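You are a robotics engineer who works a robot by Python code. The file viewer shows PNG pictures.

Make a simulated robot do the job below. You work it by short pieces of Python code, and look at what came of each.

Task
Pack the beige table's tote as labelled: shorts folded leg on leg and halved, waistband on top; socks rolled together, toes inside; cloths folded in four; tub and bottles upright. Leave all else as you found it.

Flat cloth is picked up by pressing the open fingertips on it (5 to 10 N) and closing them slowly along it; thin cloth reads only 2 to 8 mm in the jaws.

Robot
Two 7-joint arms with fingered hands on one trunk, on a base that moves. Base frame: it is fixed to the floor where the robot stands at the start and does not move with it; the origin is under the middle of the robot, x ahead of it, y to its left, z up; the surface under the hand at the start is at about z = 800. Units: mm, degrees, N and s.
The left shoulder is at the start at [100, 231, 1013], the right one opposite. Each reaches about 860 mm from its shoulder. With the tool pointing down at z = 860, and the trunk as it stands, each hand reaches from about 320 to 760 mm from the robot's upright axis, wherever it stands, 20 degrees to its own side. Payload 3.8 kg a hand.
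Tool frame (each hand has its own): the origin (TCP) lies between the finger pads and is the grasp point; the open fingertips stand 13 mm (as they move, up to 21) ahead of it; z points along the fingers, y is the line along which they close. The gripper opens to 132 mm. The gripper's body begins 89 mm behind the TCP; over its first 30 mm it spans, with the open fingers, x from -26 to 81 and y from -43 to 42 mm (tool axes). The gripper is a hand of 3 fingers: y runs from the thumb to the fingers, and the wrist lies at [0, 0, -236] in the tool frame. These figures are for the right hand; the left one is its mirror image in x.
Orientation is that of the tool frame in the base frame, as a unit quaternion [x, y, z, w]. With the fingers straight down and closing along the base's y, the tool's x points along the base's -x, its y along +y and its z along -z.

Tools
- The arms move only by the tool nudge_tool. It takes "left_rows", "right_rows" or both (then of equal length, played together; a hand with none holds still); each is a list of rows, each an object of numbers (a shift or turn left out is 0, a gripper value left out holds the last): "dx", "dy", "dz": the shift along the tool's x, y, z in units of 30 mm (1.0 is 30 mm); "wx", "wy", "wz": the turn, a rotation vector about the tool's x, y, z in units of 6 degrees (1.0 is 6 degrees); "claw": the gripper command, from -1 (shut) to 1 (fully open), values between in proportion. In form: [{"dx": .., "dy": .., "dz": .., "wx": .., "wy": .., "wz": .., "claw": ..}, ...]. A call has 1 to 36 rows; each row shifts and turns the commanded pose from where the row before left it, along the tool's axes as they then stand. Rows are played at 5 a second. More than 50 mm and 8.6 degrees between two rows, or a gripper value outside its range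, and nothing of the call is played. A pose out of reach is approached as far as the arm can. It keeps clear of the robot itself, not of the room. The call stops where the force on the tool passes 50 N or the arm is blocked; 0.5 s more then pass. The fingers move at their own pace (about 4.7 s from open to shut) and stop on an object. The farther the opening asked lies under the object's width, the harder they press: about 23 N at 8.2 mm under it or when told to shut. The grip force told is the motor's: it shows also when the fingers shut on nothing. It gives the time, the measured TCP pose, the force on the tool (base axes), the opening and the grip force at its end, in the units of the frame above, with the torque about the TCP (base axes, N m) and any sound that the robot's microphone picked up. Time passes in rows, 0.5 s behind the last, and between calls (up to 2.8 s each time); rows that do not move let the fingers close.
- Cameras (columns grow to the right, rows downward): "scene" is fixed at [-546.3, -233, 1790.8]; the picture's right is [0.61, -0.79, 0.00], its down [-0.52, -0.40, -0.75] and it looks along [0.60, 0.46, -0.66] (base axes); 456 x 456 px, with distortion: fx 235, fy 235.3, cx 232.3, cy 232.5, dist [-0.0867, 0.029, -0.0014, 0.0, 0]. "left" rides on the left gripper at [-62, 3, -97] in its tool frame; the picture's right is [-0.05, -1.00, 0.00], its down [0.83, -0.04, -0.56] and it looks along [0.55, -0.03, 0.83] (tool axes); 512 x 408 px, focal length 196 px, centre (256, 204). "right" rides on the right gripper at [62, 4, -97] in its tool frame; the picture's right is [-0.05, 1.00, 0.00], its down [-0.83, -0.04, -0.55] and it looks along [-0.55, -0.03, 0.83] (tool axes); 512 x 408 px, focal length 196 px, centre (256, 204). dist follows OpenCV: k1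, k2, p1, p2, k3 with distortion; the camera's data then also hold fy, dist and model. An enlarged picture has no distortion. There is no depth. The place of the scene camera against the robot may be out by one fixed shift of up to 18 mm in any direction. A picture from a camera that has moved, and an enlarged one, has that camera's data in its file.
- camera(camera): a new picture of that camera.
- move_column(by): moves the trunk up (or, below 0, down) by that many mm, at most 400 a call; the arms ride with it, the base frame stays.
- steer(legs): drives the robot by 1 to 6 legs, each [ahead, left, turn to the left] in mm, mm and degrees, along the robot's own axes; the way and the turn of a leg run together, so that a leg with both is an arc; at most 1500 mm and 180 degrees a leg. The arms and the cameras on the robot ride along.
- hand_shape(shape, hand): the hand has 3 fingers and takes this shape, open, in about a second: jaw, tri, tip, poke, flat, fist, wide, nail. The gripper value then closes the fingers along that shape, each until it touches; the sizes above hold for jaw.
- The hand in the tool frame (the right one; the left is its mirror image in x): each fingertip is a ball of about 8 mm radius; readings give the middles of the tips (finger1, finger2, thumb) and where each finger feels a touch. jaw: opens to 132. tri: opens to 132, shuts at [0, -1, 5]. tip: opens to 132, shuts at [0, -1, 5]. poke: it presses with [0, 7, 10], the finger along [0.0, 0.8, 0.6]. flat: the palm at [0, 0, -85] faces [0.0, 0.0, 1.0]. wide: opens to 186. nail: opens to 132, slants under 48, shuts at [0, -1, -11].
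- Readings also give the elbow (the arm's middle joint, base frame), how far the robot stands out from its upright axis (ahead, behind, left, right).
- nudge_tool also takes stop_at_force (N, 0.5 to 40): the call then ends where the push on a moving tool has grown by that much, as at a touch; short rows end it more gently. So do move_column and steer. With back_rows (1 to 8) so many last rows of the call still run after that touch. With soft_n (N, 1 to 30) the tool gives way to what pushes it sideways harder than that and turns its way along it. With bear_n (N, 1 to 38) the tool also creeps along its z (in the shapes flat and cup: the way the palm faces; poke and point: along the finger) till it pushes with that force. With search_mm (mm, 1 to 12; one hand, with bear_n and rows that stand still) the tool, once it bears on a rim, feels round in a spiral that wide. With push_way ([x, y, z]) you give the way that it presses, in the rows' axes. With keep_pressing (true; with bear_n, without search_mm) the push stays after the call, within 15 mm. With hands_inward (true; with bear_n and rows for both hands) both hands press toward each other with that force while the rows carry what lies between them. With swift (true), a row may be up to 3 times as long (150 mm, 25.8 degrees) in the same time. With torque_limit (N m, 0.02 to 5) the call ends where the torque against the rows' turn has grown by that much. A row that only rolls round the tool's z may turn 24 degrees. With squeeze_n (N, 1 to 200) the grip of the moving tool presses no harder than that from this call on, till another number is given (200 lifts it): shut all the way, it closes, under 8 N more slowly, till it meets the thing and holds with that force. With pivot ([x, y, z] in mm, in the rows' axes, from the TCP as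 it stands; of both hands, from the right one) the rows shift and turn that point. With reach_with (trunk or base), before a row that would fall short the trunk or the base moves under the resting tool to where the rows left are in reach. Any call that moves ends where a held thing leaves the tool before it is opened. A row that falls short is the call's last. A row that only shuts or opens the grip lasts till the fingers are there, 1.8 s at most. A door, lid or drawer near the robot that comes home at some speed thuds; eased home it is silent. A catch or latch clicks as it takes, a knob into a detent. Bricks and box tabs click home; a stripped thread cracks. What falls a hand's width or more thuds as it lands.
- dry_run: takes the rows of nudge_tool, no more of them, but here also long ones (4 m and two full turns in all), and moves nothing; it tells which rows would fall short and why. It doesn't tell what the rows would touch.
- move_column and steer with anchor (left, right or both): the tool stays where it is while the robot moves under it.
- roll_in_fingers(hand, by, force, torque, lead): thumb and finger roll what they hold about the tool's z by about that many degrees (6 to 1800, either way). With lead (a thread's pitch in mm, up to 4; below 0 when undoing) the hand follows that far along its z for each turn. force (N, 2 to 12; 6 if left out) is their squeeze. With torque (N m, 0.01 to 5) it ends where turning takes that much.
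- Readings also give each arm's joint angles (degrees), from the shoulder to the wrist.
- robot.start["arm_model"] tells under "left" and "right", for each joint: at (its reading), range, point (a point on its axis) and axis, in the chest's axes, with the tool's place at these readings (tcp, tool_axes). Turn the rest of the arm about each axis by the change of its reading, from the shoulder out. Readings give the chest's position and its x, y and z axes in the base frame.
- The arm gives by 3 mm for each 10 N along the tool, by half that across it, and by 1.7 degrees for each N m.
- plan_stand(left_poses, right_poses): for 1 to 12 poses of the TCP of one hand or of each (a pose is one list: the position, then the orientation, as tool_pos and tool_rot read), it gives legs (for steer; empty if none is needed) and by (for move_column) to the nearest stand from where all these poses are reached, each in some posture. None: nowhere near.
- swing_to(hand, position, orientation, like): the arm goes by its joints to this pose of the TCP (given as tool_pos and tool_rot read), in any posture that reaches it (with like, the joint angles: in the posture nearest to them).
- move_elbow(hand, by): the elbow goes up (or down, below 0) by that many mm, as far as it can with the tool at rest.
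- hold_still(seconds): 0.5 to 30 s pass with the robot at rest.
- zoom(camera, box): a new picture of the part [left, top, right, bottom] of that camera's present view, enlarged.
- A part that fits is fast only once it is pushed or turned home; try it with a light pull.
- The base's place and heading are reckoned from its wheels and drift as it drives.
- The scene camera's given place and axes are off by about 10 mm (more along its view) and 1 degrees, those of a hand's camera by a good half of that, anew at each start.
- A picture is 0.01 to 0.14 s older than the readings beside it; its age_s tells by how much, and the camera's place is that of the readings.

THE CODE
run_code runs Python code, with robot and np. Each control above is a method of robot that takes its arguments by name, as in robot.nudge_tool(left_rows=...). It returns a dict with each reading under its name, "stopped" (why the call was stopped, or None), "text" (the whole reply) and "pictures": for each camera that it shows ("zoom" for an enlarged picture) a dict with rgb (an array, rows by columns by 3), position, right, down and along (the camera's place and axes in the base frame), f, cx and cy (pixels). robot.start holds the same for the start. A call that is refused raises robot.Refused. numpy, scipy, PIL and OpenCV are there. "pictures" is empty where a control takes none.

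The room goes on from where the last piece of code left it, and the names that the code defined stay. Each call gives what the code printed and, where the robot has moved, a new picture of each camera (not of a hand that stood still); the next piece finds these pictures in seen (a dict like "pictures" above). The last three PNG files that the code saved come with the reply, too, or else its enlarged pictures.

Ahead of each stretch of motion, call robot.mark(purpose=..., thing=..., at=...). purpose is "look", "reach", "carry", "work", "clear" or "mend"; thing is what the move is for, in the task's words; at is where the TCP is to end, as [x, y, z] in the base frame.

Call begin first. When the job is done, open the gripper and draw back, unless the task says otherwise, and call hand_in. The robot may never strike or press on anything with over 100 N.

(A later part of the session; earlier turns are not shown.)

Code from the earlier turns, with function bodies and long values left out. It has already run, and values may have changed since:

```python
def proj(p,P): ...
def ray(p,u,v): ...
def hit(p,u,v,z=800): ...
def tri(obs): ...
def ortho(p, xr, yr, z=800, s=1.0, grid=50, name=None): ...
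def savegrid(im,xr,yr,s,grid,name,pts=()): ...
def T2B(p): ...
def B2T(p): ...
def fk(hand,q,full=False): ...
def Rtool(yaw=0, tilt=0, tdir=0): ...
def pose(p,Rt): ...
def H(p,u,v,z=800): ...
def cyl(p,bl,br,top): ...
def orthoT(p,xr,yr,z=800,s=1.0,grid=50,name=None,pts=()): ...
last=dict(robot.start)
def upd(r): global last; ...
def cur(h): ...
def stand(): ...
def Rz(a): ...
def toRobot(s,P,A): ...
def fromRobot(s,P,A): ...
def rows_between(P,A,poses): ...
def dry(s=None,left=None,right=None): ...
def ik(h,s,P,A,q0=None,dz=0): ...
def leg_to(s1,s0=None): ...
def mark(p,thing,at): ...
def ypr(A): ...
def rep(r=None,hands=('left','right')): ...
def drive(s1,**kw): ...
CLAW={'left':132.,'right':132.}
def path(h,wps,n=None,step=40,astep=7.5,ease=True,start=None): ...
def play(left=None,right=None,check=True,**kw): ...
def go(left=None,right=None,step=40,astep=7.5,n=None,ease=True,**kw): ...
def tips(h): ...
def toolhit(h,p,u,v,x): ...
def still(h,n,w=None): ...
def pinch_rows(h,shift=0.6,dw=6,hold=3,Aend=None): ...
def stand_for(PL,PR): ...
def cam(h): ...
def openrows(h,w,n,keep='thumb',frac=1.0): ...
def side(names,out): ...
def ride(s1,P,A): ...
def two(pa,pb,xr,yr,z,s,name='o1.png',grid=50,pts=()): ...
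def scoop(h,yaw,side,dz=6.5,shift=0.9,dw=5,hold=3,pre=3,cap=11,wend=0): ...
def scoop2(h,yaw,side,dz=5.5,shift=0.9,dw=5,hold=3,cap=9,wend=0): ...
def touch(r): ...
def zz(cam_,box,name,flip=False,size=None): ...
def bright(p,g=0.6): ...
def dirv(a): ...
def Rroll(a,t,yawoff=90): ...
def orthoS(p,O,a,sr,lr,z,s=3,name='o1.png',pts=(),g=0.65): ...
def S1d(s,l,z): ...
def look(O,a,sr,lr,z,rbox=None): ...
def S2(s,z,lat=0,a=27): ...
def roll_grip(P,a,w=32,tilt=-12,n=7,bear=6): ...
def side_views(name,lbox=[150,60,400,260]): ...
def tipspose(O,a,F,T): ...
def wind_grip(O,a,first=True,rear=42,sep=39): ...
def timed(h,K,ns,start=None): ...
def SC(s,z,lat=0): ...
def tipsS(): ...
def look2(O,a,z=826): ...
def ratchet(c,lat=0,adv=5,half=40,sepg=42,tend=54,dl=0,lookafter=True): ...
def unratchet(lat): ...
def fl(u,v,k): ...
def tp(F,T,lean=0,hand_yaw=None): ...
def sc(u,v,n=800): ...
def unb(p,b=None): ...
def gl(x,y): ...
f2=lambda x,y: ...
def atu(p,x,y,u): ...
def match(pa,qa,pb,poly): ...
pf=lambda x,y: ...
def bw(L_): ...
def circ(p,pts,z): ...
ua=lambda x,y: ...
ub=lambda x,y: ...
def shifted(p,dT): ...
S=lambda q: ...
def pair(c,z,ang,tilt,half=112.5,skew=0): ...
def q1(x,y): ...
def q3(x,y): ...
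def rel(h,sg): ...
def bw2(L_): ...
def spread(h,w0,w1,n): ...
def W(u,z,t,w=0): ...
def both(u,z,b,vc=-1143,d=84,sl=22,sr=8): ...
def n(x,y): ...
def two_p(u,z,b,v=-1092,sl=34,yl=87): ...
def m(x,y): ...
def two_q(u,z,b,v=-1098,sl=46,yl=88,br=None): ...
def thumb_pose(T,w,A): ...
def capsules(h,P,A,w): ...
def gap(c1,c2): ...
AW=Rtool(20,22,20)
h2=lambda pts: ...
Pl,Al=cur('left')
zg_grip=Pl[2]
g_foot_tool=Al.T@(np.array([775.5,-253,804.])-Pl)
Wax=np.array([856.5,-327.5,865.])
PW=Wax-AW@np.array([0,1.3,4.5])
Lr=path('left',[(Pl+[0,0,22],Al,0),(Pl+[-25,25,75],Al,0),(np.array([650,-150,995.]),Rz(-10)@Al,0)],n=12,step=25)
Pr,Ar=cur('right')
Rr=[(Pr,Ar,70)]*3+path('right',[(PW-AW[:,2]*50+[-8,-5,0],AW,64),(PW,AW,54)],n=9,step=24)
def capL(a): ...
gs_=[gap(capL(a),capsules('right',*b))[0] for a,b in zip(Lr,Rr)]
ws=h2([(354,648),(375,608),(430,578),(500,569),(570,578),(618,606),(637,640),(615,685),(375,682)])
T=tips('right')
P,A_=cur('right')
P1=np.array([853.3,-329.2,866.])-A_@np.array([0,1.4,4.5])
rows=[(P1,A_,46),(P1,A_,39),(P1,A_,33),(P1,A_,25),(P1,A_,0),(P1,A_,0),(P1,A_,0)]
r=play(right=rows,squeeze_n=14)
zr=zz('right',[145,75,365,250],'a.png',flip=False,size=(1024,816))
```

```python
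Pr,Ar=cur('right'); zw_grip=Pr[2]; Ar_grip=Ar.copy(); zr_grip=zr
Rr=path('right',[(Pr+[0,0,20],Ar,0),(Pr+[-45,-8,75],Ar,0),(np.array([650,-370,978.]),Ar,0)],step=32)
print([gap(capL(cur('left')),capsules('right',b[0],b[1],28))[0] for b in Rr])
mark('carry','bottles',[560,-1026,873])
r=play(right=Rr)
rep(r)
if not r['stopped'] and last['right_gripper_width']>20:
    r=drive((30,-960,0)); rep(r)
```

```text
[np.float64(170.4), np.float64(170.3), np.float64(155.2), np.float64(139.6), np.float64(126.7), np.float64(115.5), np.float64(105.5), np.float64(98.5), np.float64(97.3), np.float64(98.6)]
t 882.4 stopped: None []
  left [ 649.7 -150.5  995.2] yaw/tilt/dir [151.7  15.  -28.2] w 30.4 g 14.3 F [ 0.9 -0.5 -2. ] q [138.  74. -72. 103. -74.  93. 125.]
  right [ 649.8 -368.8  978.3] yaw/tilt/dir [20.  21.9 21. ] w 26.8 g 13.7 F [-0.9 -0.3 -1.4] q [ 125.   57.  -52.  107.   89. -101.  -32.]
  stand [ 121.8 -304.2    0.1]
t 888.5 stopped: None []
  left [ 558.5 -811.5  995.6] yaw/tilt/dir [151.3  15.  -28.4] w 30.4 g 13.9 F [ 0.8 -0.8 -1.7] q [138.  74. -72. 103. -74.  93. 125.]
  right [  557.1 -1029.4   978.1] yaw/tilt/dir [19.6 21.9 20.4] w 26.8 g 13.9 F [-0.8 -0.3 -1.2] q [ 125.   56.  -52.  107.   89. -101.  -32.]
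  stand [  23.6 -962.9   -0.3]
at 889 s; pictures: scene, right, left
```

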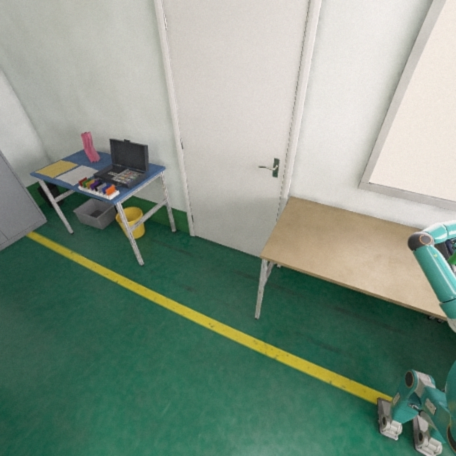

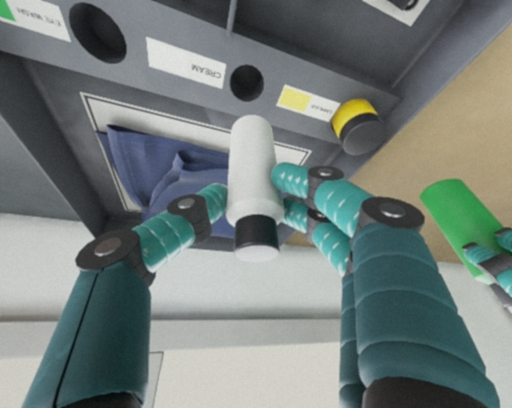

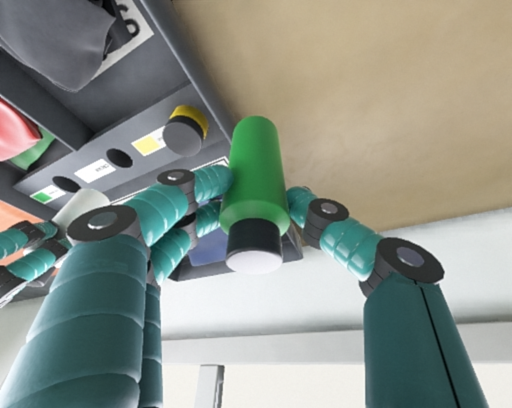

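```python
zr=zz('right',[175,50,325,169],'a.png',flip=False,size=(1024,816))
zr2=zz('right',[145,75,365,250],'b.png',flip=False,size=(1024,816))
zl=zz('left',[30,105,160,208],'c.png',flip=False,size=(1024,816))
```

```text
at 889 s; pictures: a.png, b.png, c.png
```

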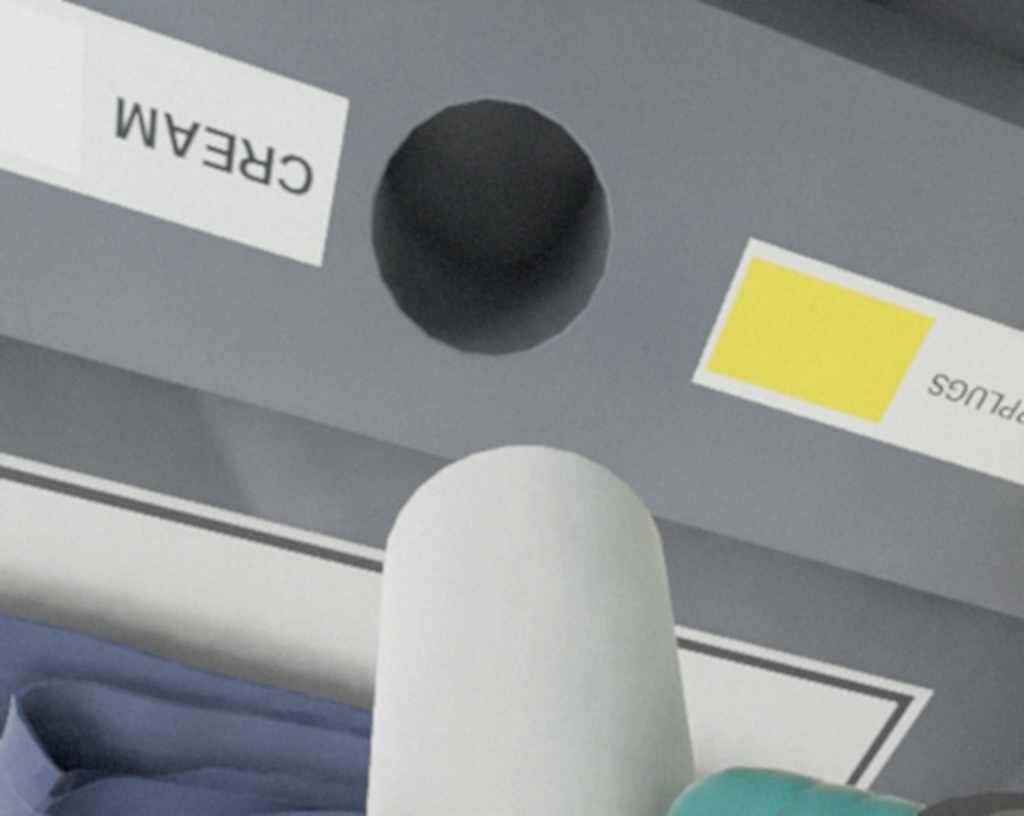

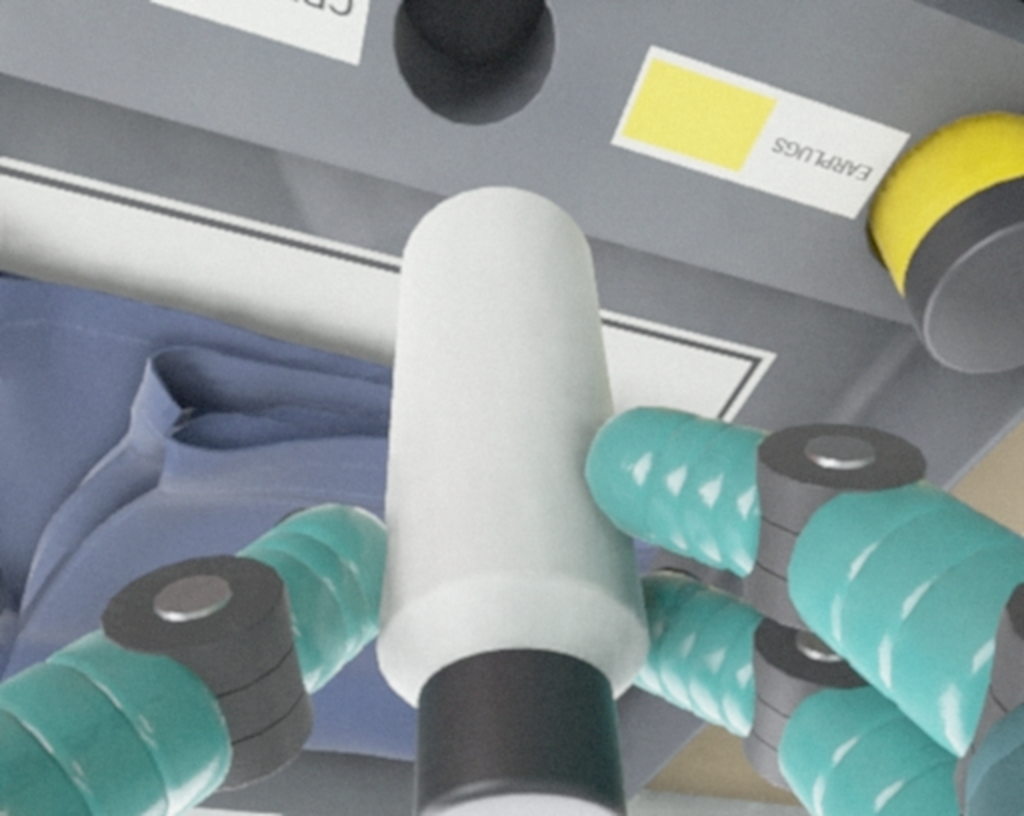

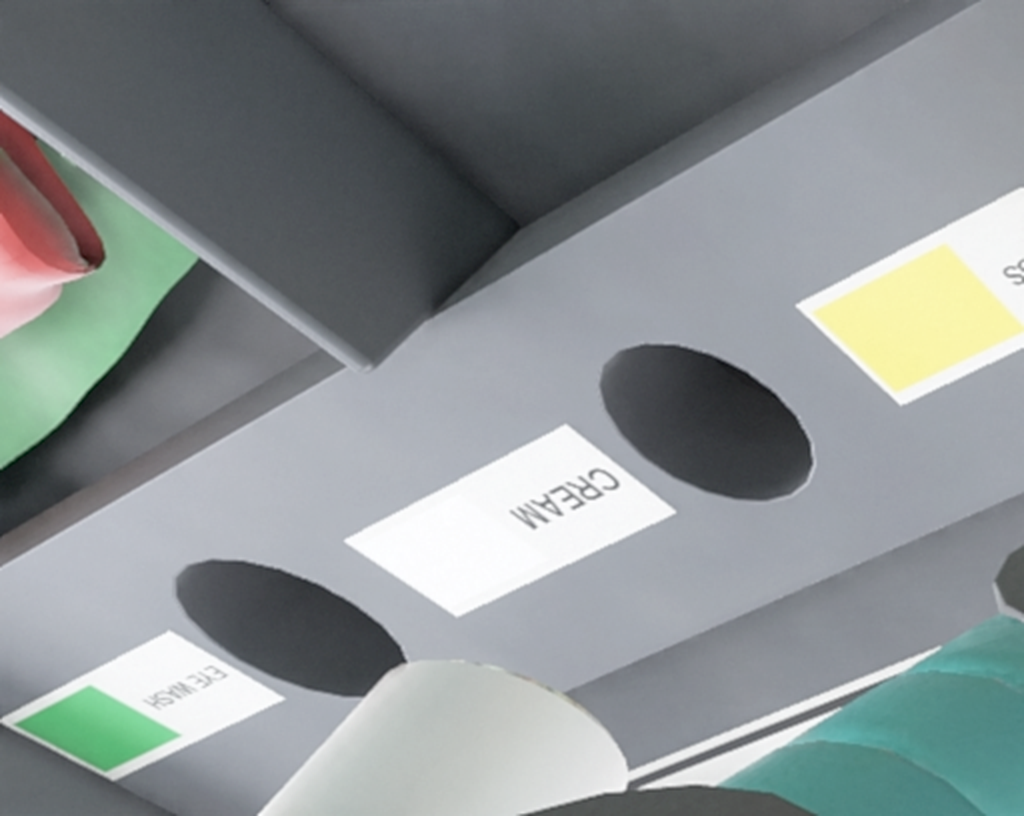

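```python
hole=h2([(371,225),(385,165),(425,118),(490,97),(555,114),(595,160),(612,230),(597,295),(555,342),(495,356),(430,338),(388,293)])
for z_ in (836,838,840): print('hole',z_,circ(zr,hole,z_))
Pr,Ar=cur('right'); dz=Pr[2]-zw_grip
foot=h2([(383,560),(395,520),(440,470),(490,449),(530,444),(580,455),(625,483),(655,520),(663,550)])
for z_ in (803.5,805): print('foot',z_+dz,circ(zr,foot,z_+dz))
ws=h2([(378,655),(398,612),(450,580),(520,572),(590,582),(635,612),(650,648),(630,688),(395,688)])
for z_ in (880,881,882): print('shoulder',circ(zr2,ws,z_+dz))
# the same while it stood on the table
print('stood: foot',circ(zr_grip,h2([(398,262),(410,225),(448,191),(497,178),(545,190),(578,218),(592,255)]),805),
      'shoulder',circ(zr_grip,h2([(375,658),(396,616),(450,585),(515,577),(585,587),(630,617),(645,652),(627,690),(393,690)]),881))
print('left view: cream',circ(zl,h2([(600,385),(612,357),(660,343),(720,355),(775,390),(808,430),(815,462),(800,490),(755,501),(695,485),(640,450),(610,415)]),838))
print('left view: eye',circ(zl,h2([(175,585),(185,567),(225,558),(290,570),(350,600),(395,640),(345,696),(280,680),(220,645),(185,612)]),838))
print(Pr)
```

```text
hole 836 (array([  558.2, -1033.4]), np.float64(35.5), np.float64(0.17))
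hole 838 (array([  557.4, -1033.7]), np.float64(35.2), np.float64(0.17))
hole 840 (array([  556.5, -1033.9]), np.float64(34.9), np.float64(0.17))
foot 911.3000000000001 (array([  560.7, -1029.1]), np.float64(32.8), np.float64(0.08))
foot 912.8000000000001 (array([  559.6, -1029.4]), np.float64(32.5), np.float64(0.08))
shoulder (array([  559.5, -1028.4]), np.float64(34.3), np.float64(0.4))
shoulder (array([  557.9, -1028.9]), np.float64(33.7), np.float64(0.39))
shoulder (array([  556.3, -1029.4]), np.float64(33.1), np.float64(0.39))
stood: foot (array([ 853.7, -332.4]), np.float64(32.6), np.float64(0.11)) shoulder (array([ 853.9, -331.4]), np.float64(33.4), np.float64(0.35))
left view: cream (array([  547.7, -1027.3]), np.float64(35.1), np.float64(0.16))
left view: eye (array([  544.7, -1154.6]), np.float64(40.0), np.float64(0.2))
[  557.1 -1029.4   978.1]
at 889 s; pictures: none, as the robot has not moved
```

```python
AW2=Rtool(19.6,20.1,20.4)
mark('carry','bottles',[556.4,-1033,873])
r=go(right=[(np.array([556.6,-1033.0,913.]),AW2,0)],step=20)
rep(r,['right'])
zr=zz('right',[195,70,305,157],'a.png',flip=False,size=(1024,816))
```

```text
t 890.3 stopped: None []
  right [  557.1 -1032.3   912.7] yaw/tilt/dir [19.6 20.1 20.3] w 26.8 g 14.1 F [-0.9 -0.3 -1.2] q [118.  57. -55. 112.  84. -97. -30.]
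  stand [  23.7 -962.8   -0.3]
at 890 s; pictures: scene, right, a.png
```

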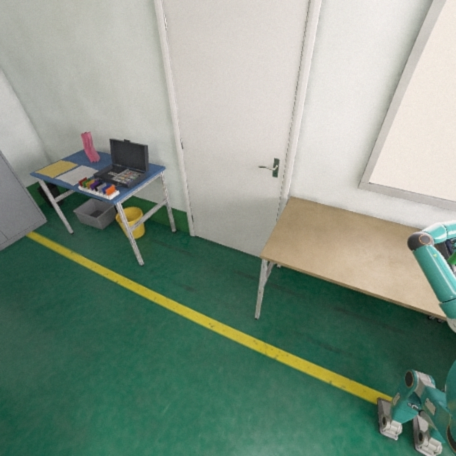

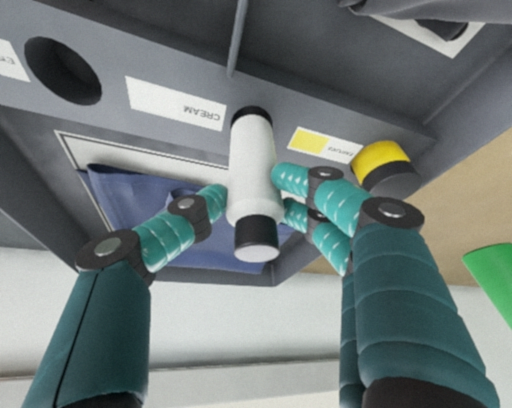

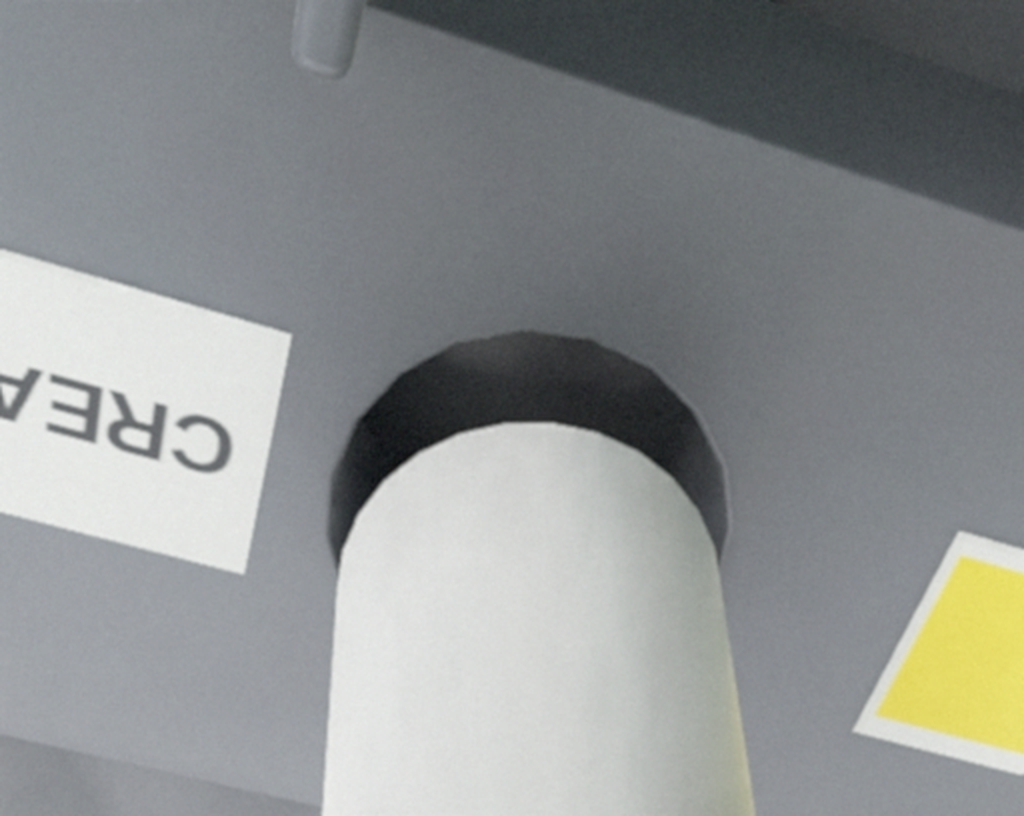

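```python
zr_low=zr
hole2=h2([(330,530),(336,470),(365,408),(420,360),(475,339),(530,331),(590,340),(645,365),(700,420),(727,470),(731,520)])
for z_ in (834,836,838,840): print('hole',z_,circ(zr,hole2,z_))
Pr,Ar=cur('right'); dz=Pr[2]-zw_grip
foot2=h2([(340,565),(356,518),(400,468),(460,433),(530,421),(590,430),(650,460),(695,505),(716,550)])
for z_ in (803.5,805): print('foot',z_+dz,circ(zr,foot2,z_+dz))
```

```text
hole 834 (array([  559.4, -1032.5]), np.float64(36.1), np.float64(0.08))
hole 836 (array([  558.2, -1032.9]), np.float64(35.6), np.float64(0.08))
hole 838 (array([  557. , -1033.2]), np.float64(35.1), np.float64(0.08))
hole 840 (array([  555.8, -1033.6]), np.float64(34.6), np.float64(0.08))
foot 845.9000000000001 (array([  558.9, -1032.8]), np.float64(32.8), np.float64(0.05))
foot 847.4000000000001 (array([  558. , -1033.1]), np.float64(32.5), np.float64(0.05))
at 890 s; pictures: none, as the robot has not moved
```

```python
Pr,Ar=cur('right')
P1=Pr+[-1.0,-0.2,-3]
rows=timed('right',[(P1,Ar,0),(np.array([P1[0],P1[1],871.0]),Ar,0)],[1,10])
r=play(right=rows,stop_at_force=4,soft_n=2)
rep(r,['right'])
zr=zz('right',[175,70,325,189],'a.png',flip=False,size=(1024,816))
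```

```text
t 893.3 stopped: stopped in row 11 (right hand): the force on the tool changed by as much as was asked; the commanded pose now lies on the row's line, as far along as the tool got []
  right [  555.6 -1032.1   874.1] yaw/tilt/dir [19.6 20.2 20.2] w 26.8 g 14.3 F [-0.8 -0.4  0.4] q [113.  57. -56. 114.  80. -94. -29.]
  stand [  23.7 -962.8   -0.3]
at 893 s; pictures: scene, right, a.png
```

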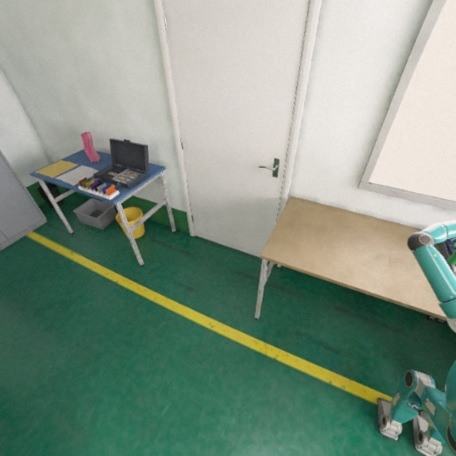

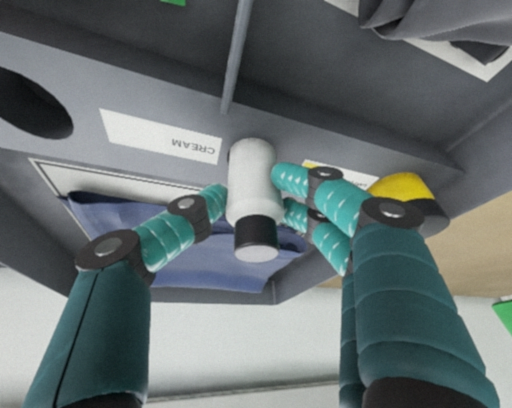

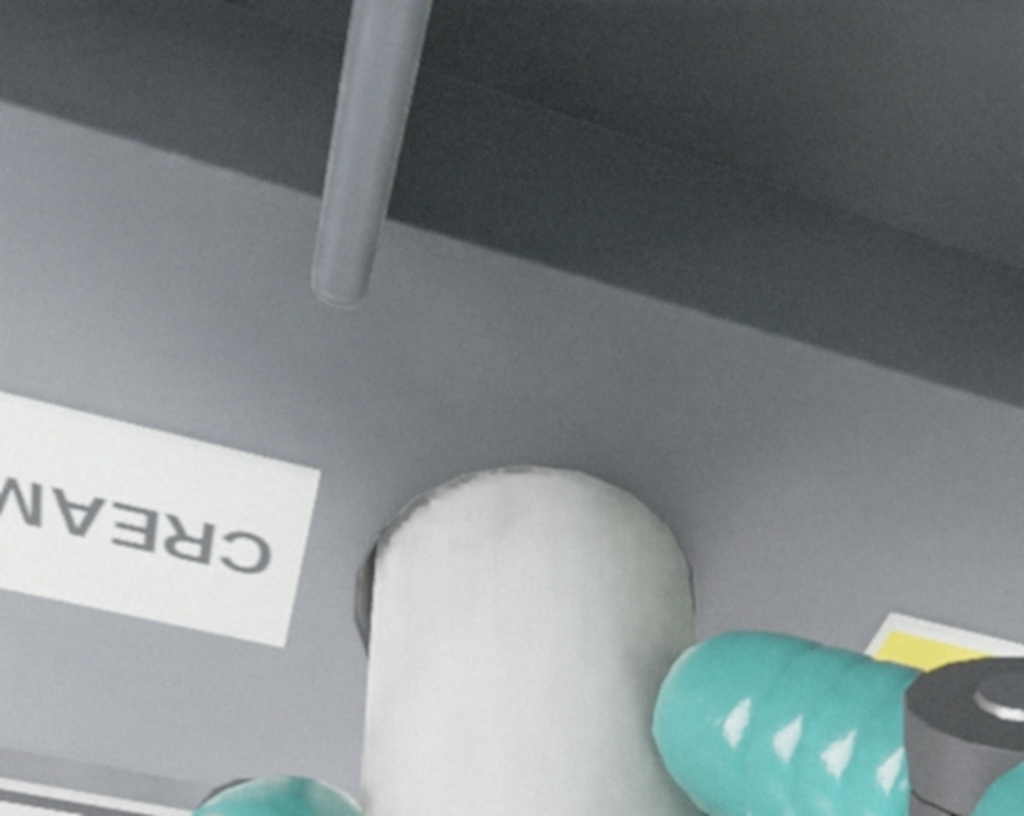

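```python
Pr,Ar=cur('right'); Pl,Al=cur('left')
Aend=Rtool(45,20,45)
R0=[(Pr,Ar,36),(Pr,Ar,48),(Pr+[0,0,2],Ar,58)]
CL=CLAW['right']; CLAW['right']=58
R1=path('right',[(Pr+[-4,-1,35],Ar,62),(Pr+[-25,-35,80],Ar,66),(np.array([450,-1310,985.]),Aend,70)],n=12,step=35)
CLAW['right']=CL
Rr=R0+R1+[R1[-1]]*4
AG2=Rz(-14)@Al
L1=path('left',[(np.array([535,-990,1008.]),Rz(-7)@Al,0),(np.array([546,-1156,965.]),AG2,0)],n=12,step=40)
Lr=[(Pl,Al,0)]*7+L1
gs_=[gap(capL(a),capsules('right',*b))[0] for a,b in zip(Lr,Rr)]; print(gs_)
wb=[(np.array([552,-1030,810.]),np.array([552,-1030,890.]),17)]
print('left load to white bottle',[gap(capL(a),wb)[0] for a in L1])
print('right to white',[gap(capsules('right',*b),[(np.array([556.5,-1031,810.]),np.array([556.5,-1031,893.]),14)])[0] for b in Rr[2:9]])
print(robot.dry_run(left_rows=rows_between(Pl,Al,Lr),right_rows=rows_between(Pr,Ar,Rr))['text'])
```

```text
[np.float64(138.0), np.float64(136.5), np.float64(134.1), np.float64(127.8), np.float64(115.3), np.float64(122.5), np.float64(148.0), np.float64(165.0), np.float64(167.6), np.float64(170.7), np.float64(174.3), np.float64(178.5), np.float64(183.5), np.float64(189.1), np.float64(173.0), np.float64(145.4), np.float64(119.1), np.float64(95.5), np.float64(87.8)]
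left load to white bottle [np.float64(169.1), np.float64(138.7), np.float64(108.5), np.float64(78.7), np.float64(50.2), np.float64(25.1), np.float64(8.6), np.float64(9.5), np.float64(27.5), np.float64(53.1), np.float64(81.5), np.float64(91.8)]
right to white [np.float64(12.8), np.float64(13.5), np.float64(21.5), np.float64(35.0), np.float64(50.6), np.float64(72.7), np.float64(99.1)]
every row is in reach
left fingertips at the last pose, as now bent (base frame): [[760.0, -1027.0, 957.0], [779.0, -1041.0, 963.0], [792.0, -995.0, 961.0]]
right fingertips at the last pose, as now bent (base frame): [[697.0, -1182.0, 977.0], [707.0, -1161.0, 984.0], [736.0, -1194.0, 982.0]]
at 893 s; pictures: scene
```

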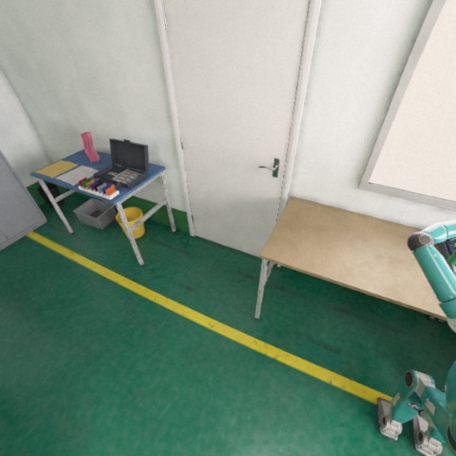

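```python
L1=path('left',[(np.array([522,-1020,1010.]),Rz(-8)@Al,0),(np.array([546,-1156,962.]),AG2,0)],n=12,step=40)
Lr=[(Pl,Al,0)]*7+L1
print([gap(capL(a),wb)[0] for a in L1],min(gap(capL(a),capsules('right',*b))[0] for a,b in zip(Lr,Rr)))
mark('clear','bottles',Rr[-1][0])
r=play(right=Rr[:7])
if not r['stopped']:
    mark('carry','bottles',[546,-1156,883])
    r=play(left=L1,right=Rr[7:])
rep(r)
zl=zz('left',[155,45,375,220],'a.png',flip=False,size=(1024,816))
zl2=zz('left',[155,75,375,250],'b.png',flip=False,size=(1024,816))
```

```text
[np.float64(169.3), np.float64(139.2), np.float64(109.4), np.float64(80.3), np.float64(52.9), np.float64(30.0), np.float64(17.8), np.float64(20.0), np.float64(34.2), np.float64(56.0), np.float64(82.1), np.float64(91.7)] 87.3
t 899.0 stopped: None []
  left [  546.1 -1156.7   961.9] yaw/tilt/dir [137.1  15.1 -43.9] w 30.8 g 14.0 F [ 0.3 -0.6 -1.8] q [146.  18. -76.  62. -79.  87. 125.]
  right [  449.8 -1308.9   986.4] yaw/tilt/dir [44.7 19.9 44.8] w 67.6 g 0.1 F [-0.9 -0.2 -0.6] q [  96.  120.  -38.  116.  125.  -84. -102.]
  stand [  23.7 -962.7   -0.3]
at 899 s; pictures: scene, right, left, a.png, b.png
```

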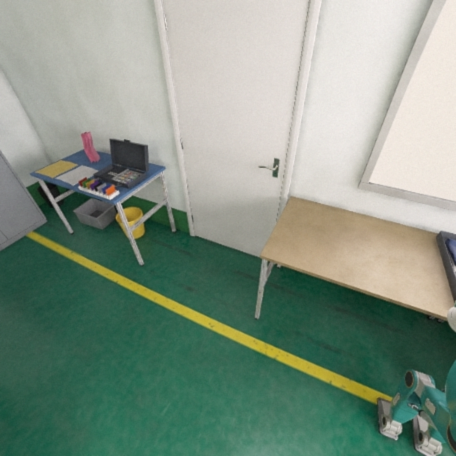

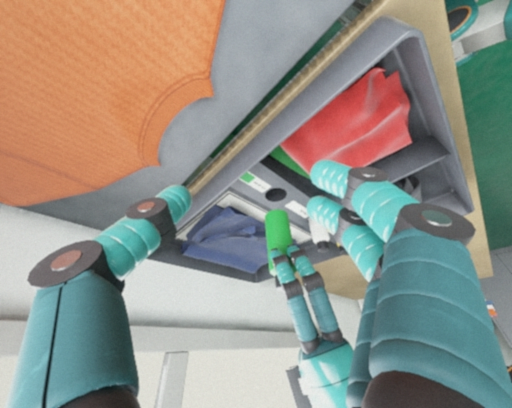

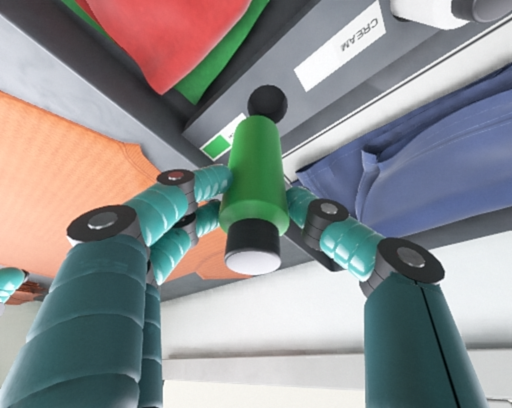

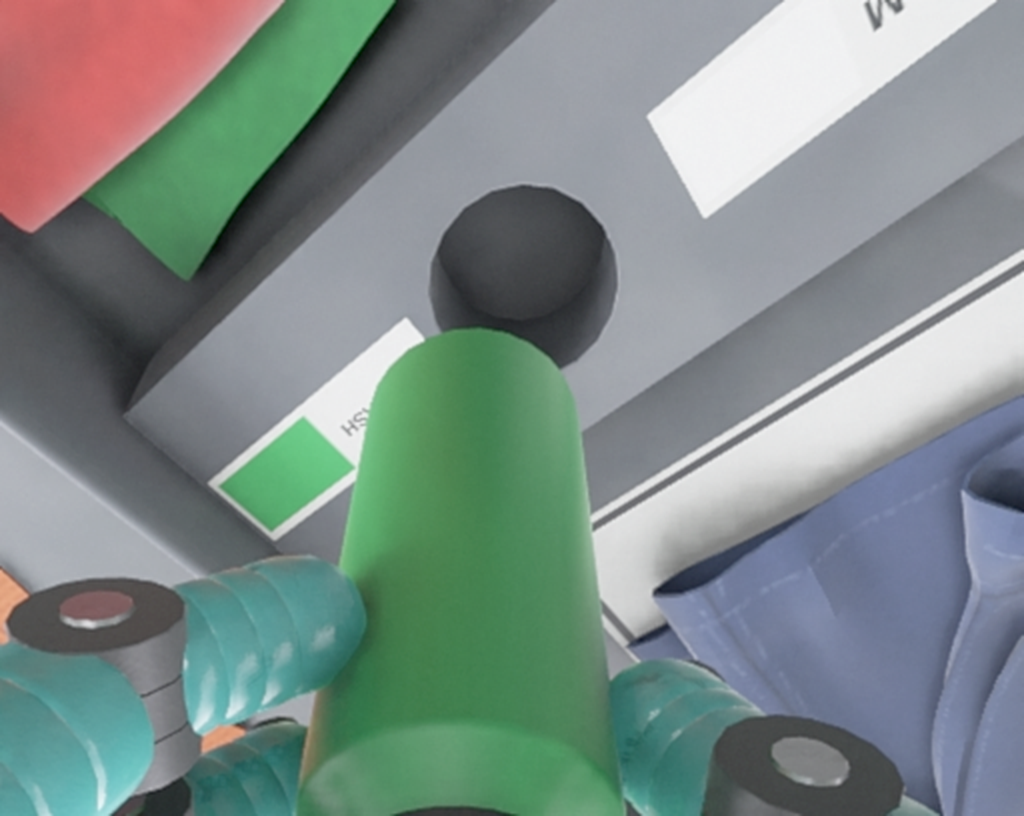

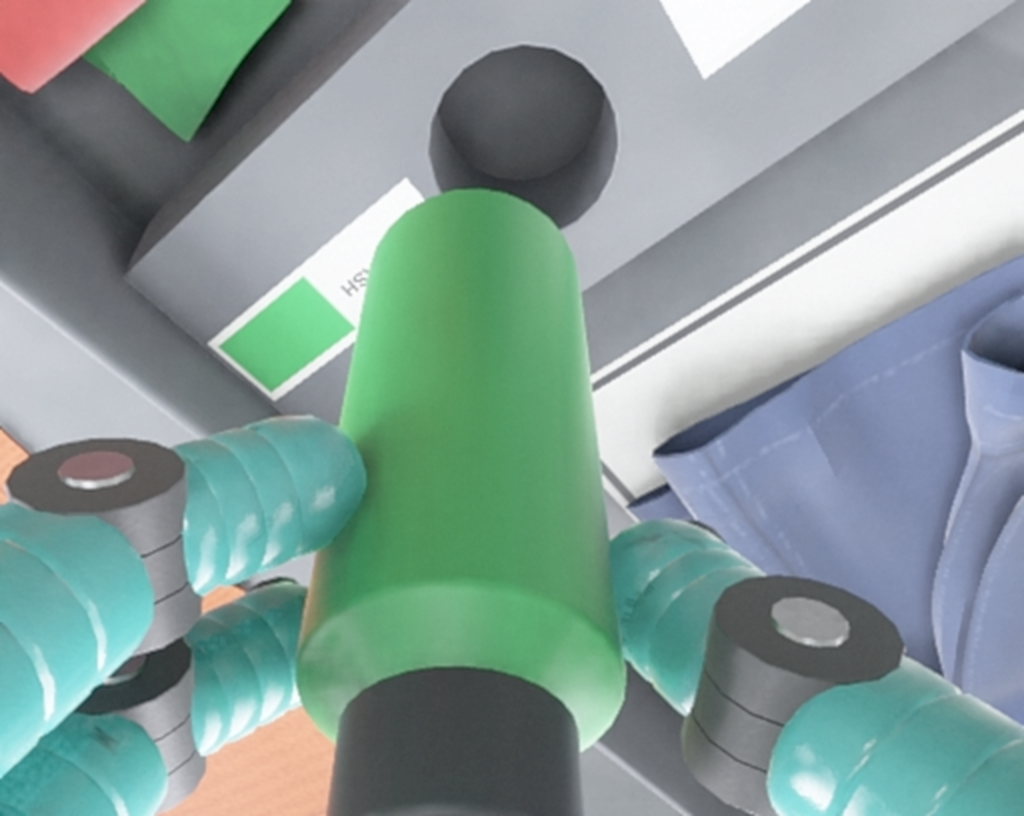

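```python
hole=h2([(429,145),(436,105),(460,70),(492,51),(525,44),(565,51),(597,78),(614,112),(619,148),(608,185),(585,213),(440,187)])
for z_ in (836,838,840): print('hole',z_,circ(zl2,hole,z_))
Pl,Al=cur('left'); dz=Pl[2]-zg_grip
foot=h2([(368,270),(381,238),(418,203),(470,189),(522,200),(559,230),(575,266)])
sh=h2([(298,680),(322,631),(382,594),(458,581),(543,592),(603,626),(625,678),(609,720),(319,722)])
for z_ in (804,806,808): print('foot',z_,circ(zl2,foot,z_+dz))
for z_ in (892,894,895,896): print('shoulder',z_,circ(zl2,sh,z_+dz))
print(Pl)
zr=zz('right',[235,170,335,250],'c.png',flip=True,size=(1024,816))
```

```text
hole 836 (array([  550.5, -1148.4]), np.float64(40.7), np.float64(0.18))
hole 838 (array([  549.8, -1147.9]), np.float64(40.3), np.float64(0.18))
hole 840 (array([  549.1, -1147.5]), np.float64(39.9), np.float64(0.18))
foot 804 (array([  547.8, -1159.5]), np.float64(38.6), np.float64(0.08))
foot 806 (array([  547. , -1158.7]), np.float64(38.1), np.float64(0.08))
foot 808 (array([  546.1, -1157.9]), np.float64(37.6), np.float64(0.08))
shoulder 892 (array([  549.5, -1160.5]), np.float64(39.5), np.float64(0.29))
shoulder 894 (array([  547.4, -1158.7]), np.float64(38.2), np.float64(0.28))
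shoulder 895 (array([  546.3, -1157.7]), np.float64(37.6), np.float64(0.28))
shoulder 896 (array([  545.3, -1156.8]), np.float64(37.0), np.float64(0.27))
[  546.1 -1156.7   961.9]
at 899 s; pictures: c.png
```

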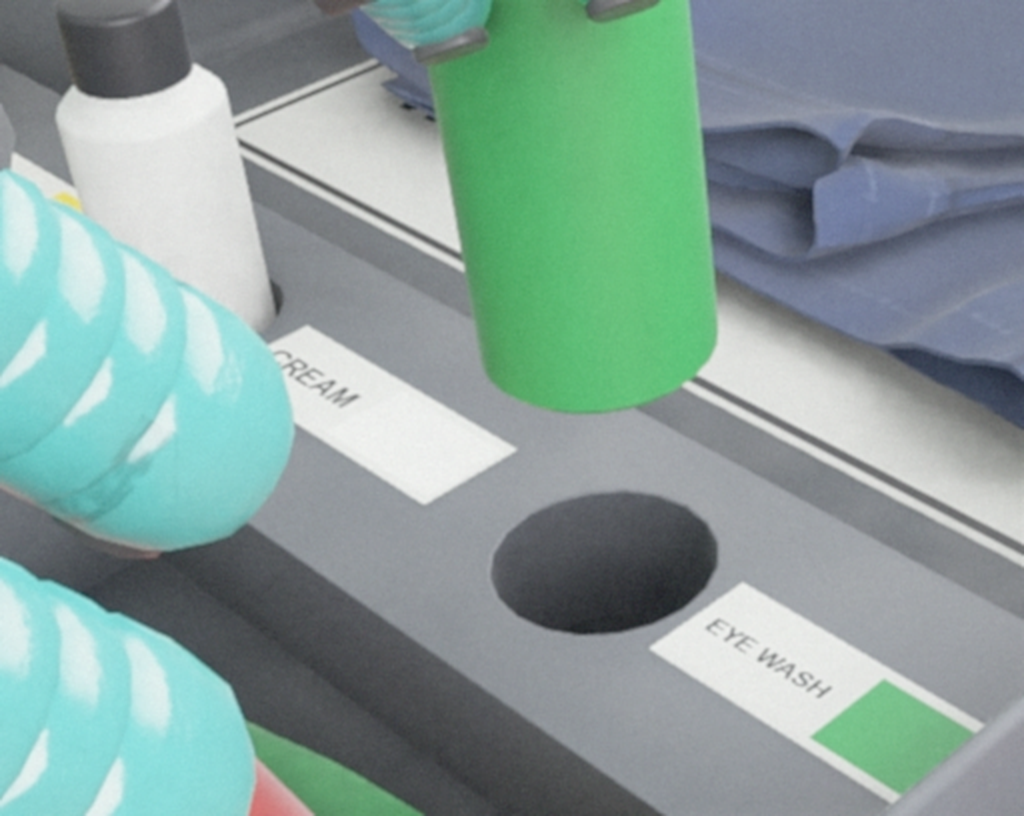

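```python
Pl,Al=cur('left')
AG3=Rtool(137.1,14.1,-43.9)
r=go(left=[(np.array([Pl[0]+3.3,Pl[1]+10.3,921.]),AG3,0)],step=16)
rep(r,['left'])
zl=zz('left',[200,75,310,162],'a.png',flip=False,size=(1024,816))
zr=zz('right',[235,170,335,250],'c.png',flip=True,size=(1024,816))
```

```text
t 900.2 stopped: None []
  left [  549.5 -1145.6   921. ] yaw/tilt/dir [137.1  14.2 -42.1] w 30.8 g 13.9 F [ 0.7 -0.8 -1.8] q [142.  20. -78.  67. -81.  84. 127.]
  stand [  23.7 -962.8   -0.3]
at 900 s; pictures: scene, left, a.png, c.png
```

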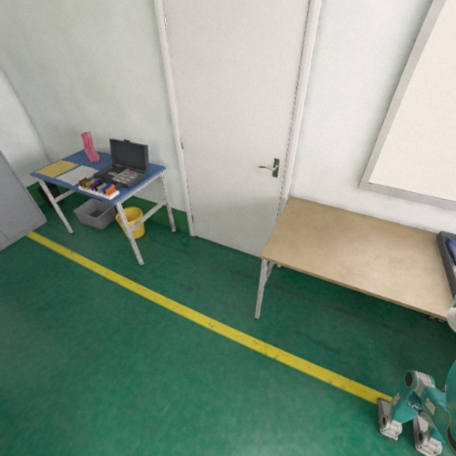

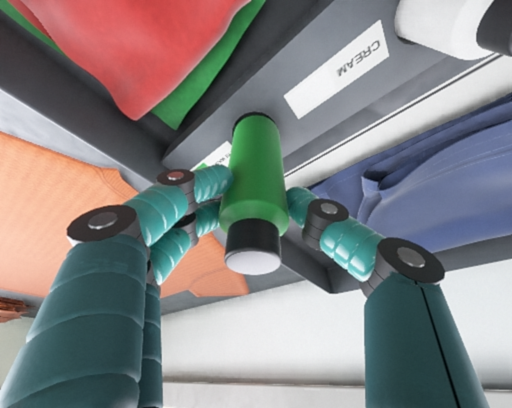

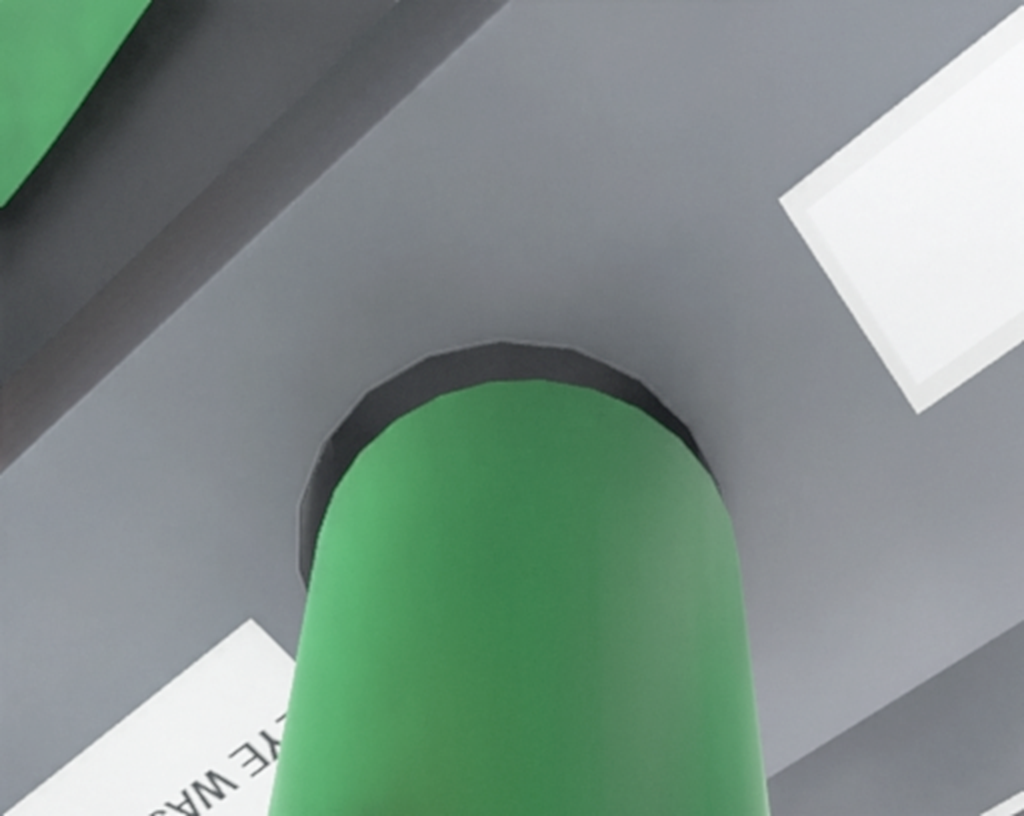

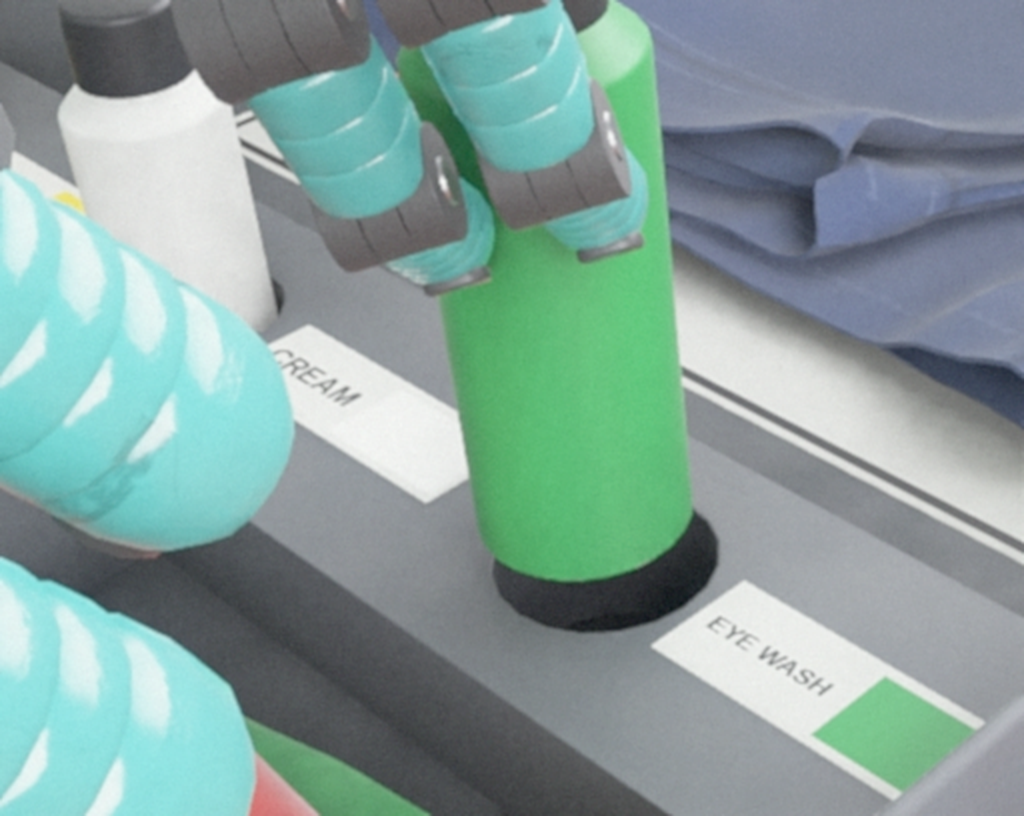

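```python
hole2=h2([(300,575),(298,510),(322,443),(368,390),(430,356),(500,342),(572,349),(637,378),(688,428),(715,480)])
Pl,Al=cur('left'); dz=Pl[2]-zg_grip
for z_ in (836,838,840,842): print('hole',z_,circ(zl,hole2,z_))
foot2=h2([(316,545),(332,495),(365,448),(415,408),(480,383),(540,379),(600,391),(660,424),(705,470),(730,520)])
for z_ in (804,806): print('foot',z_+dz,circ(zl,foot2,z_+dz))
fl=lambda pts:[(512-x/2,408-y/2) for x,y in pts]
hr=fl([(493,572),(505,602),(540,623),(590,632),(650,620),(700,590),(719,552),(712,528)])
fr=fl([(480,535),(495,558),(530,576),(575,583),(625,574),(670,549),(692,515)])
for z_ in (838,840): print('R hole',z_,circ(zr,hr,z_))
for z_ in (845,847,849): print('R foot',z_,circ(zr,fr,z_))
```

```text
hole 836 (array([  551.5, -1149.7]), np.float64(41.3), np.float64(0.07))
hole 838 (array([  550.7, -1149. ]), np.float64(40.8), np.float64(0.07))
hole 840 (array([  549.9, -1148.3]), np.float64(40.3), np.float64(0.07))
hole 842 (array([  549. , -1147.5]), np.float64(39.8), np.float64(0.07))
foot 845.6 (array([  550.9, -1147.2]), np.float64(38.9), np.float64(0.04))
foot 847.6 (array([  550. , -1146.5]), np.float64(38.4), np.float64(0.04))
R hole 838 (array([  558.5, -1159.4]), np.float64(39.8), np.float64(0.25))
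R hole 840 (array([  556.9, -1161.3]), np.float64(39.4), np.float64(0.25))
R foot 845 (array([  558.7, -1155.1]), np.float64(37.1), np.float64(0.13))
R foot 847 (array([  557.1, -1157.1]), np.float64(36.7), np.float64(0.13))
R foot 849 (array([  555.4, -1159.1]), np.float64(36.4), np.float64(0.12))
at 900 s; pictures: none, as the robot has not moved
```

```python
Pl,Al=cur('left')
P1=Pl+[0.5,-2.4,-2]
rows=timed('left',[(P1,Al,0),(np.array([P1[0],P1[1],880.0]),Al,0)],[1,10])
r=play(left=rows,stop_at_force=4,soft_n=2)
rep(r,['left'])
zl=zz('left',[180,75,330,194],'a.png',flip=False,size=(1024,816))
zr=zz('right',[235,170,335,250],'c.png',flip=True,size=(1024,816))
```

```text
t 903.0 stopped: stopped in row 11 (left hand): the force on the tool changed by as much as was asked; the commanded pose now lies on the row's line, as far along as the tool got []
  left [  549.3 -1148.    883.2] yaw/tilt/dir [137.1  14.2 -42.1] w 31.4 g 14.1 F [ 1.3 -0.7 -0.2] q [139.  20. -80.  70. -83.  80. 129.]
  stand [  23.7 -962.8   -0.3]
at 903 s; pictures: scene, left, a.png, c.png
```

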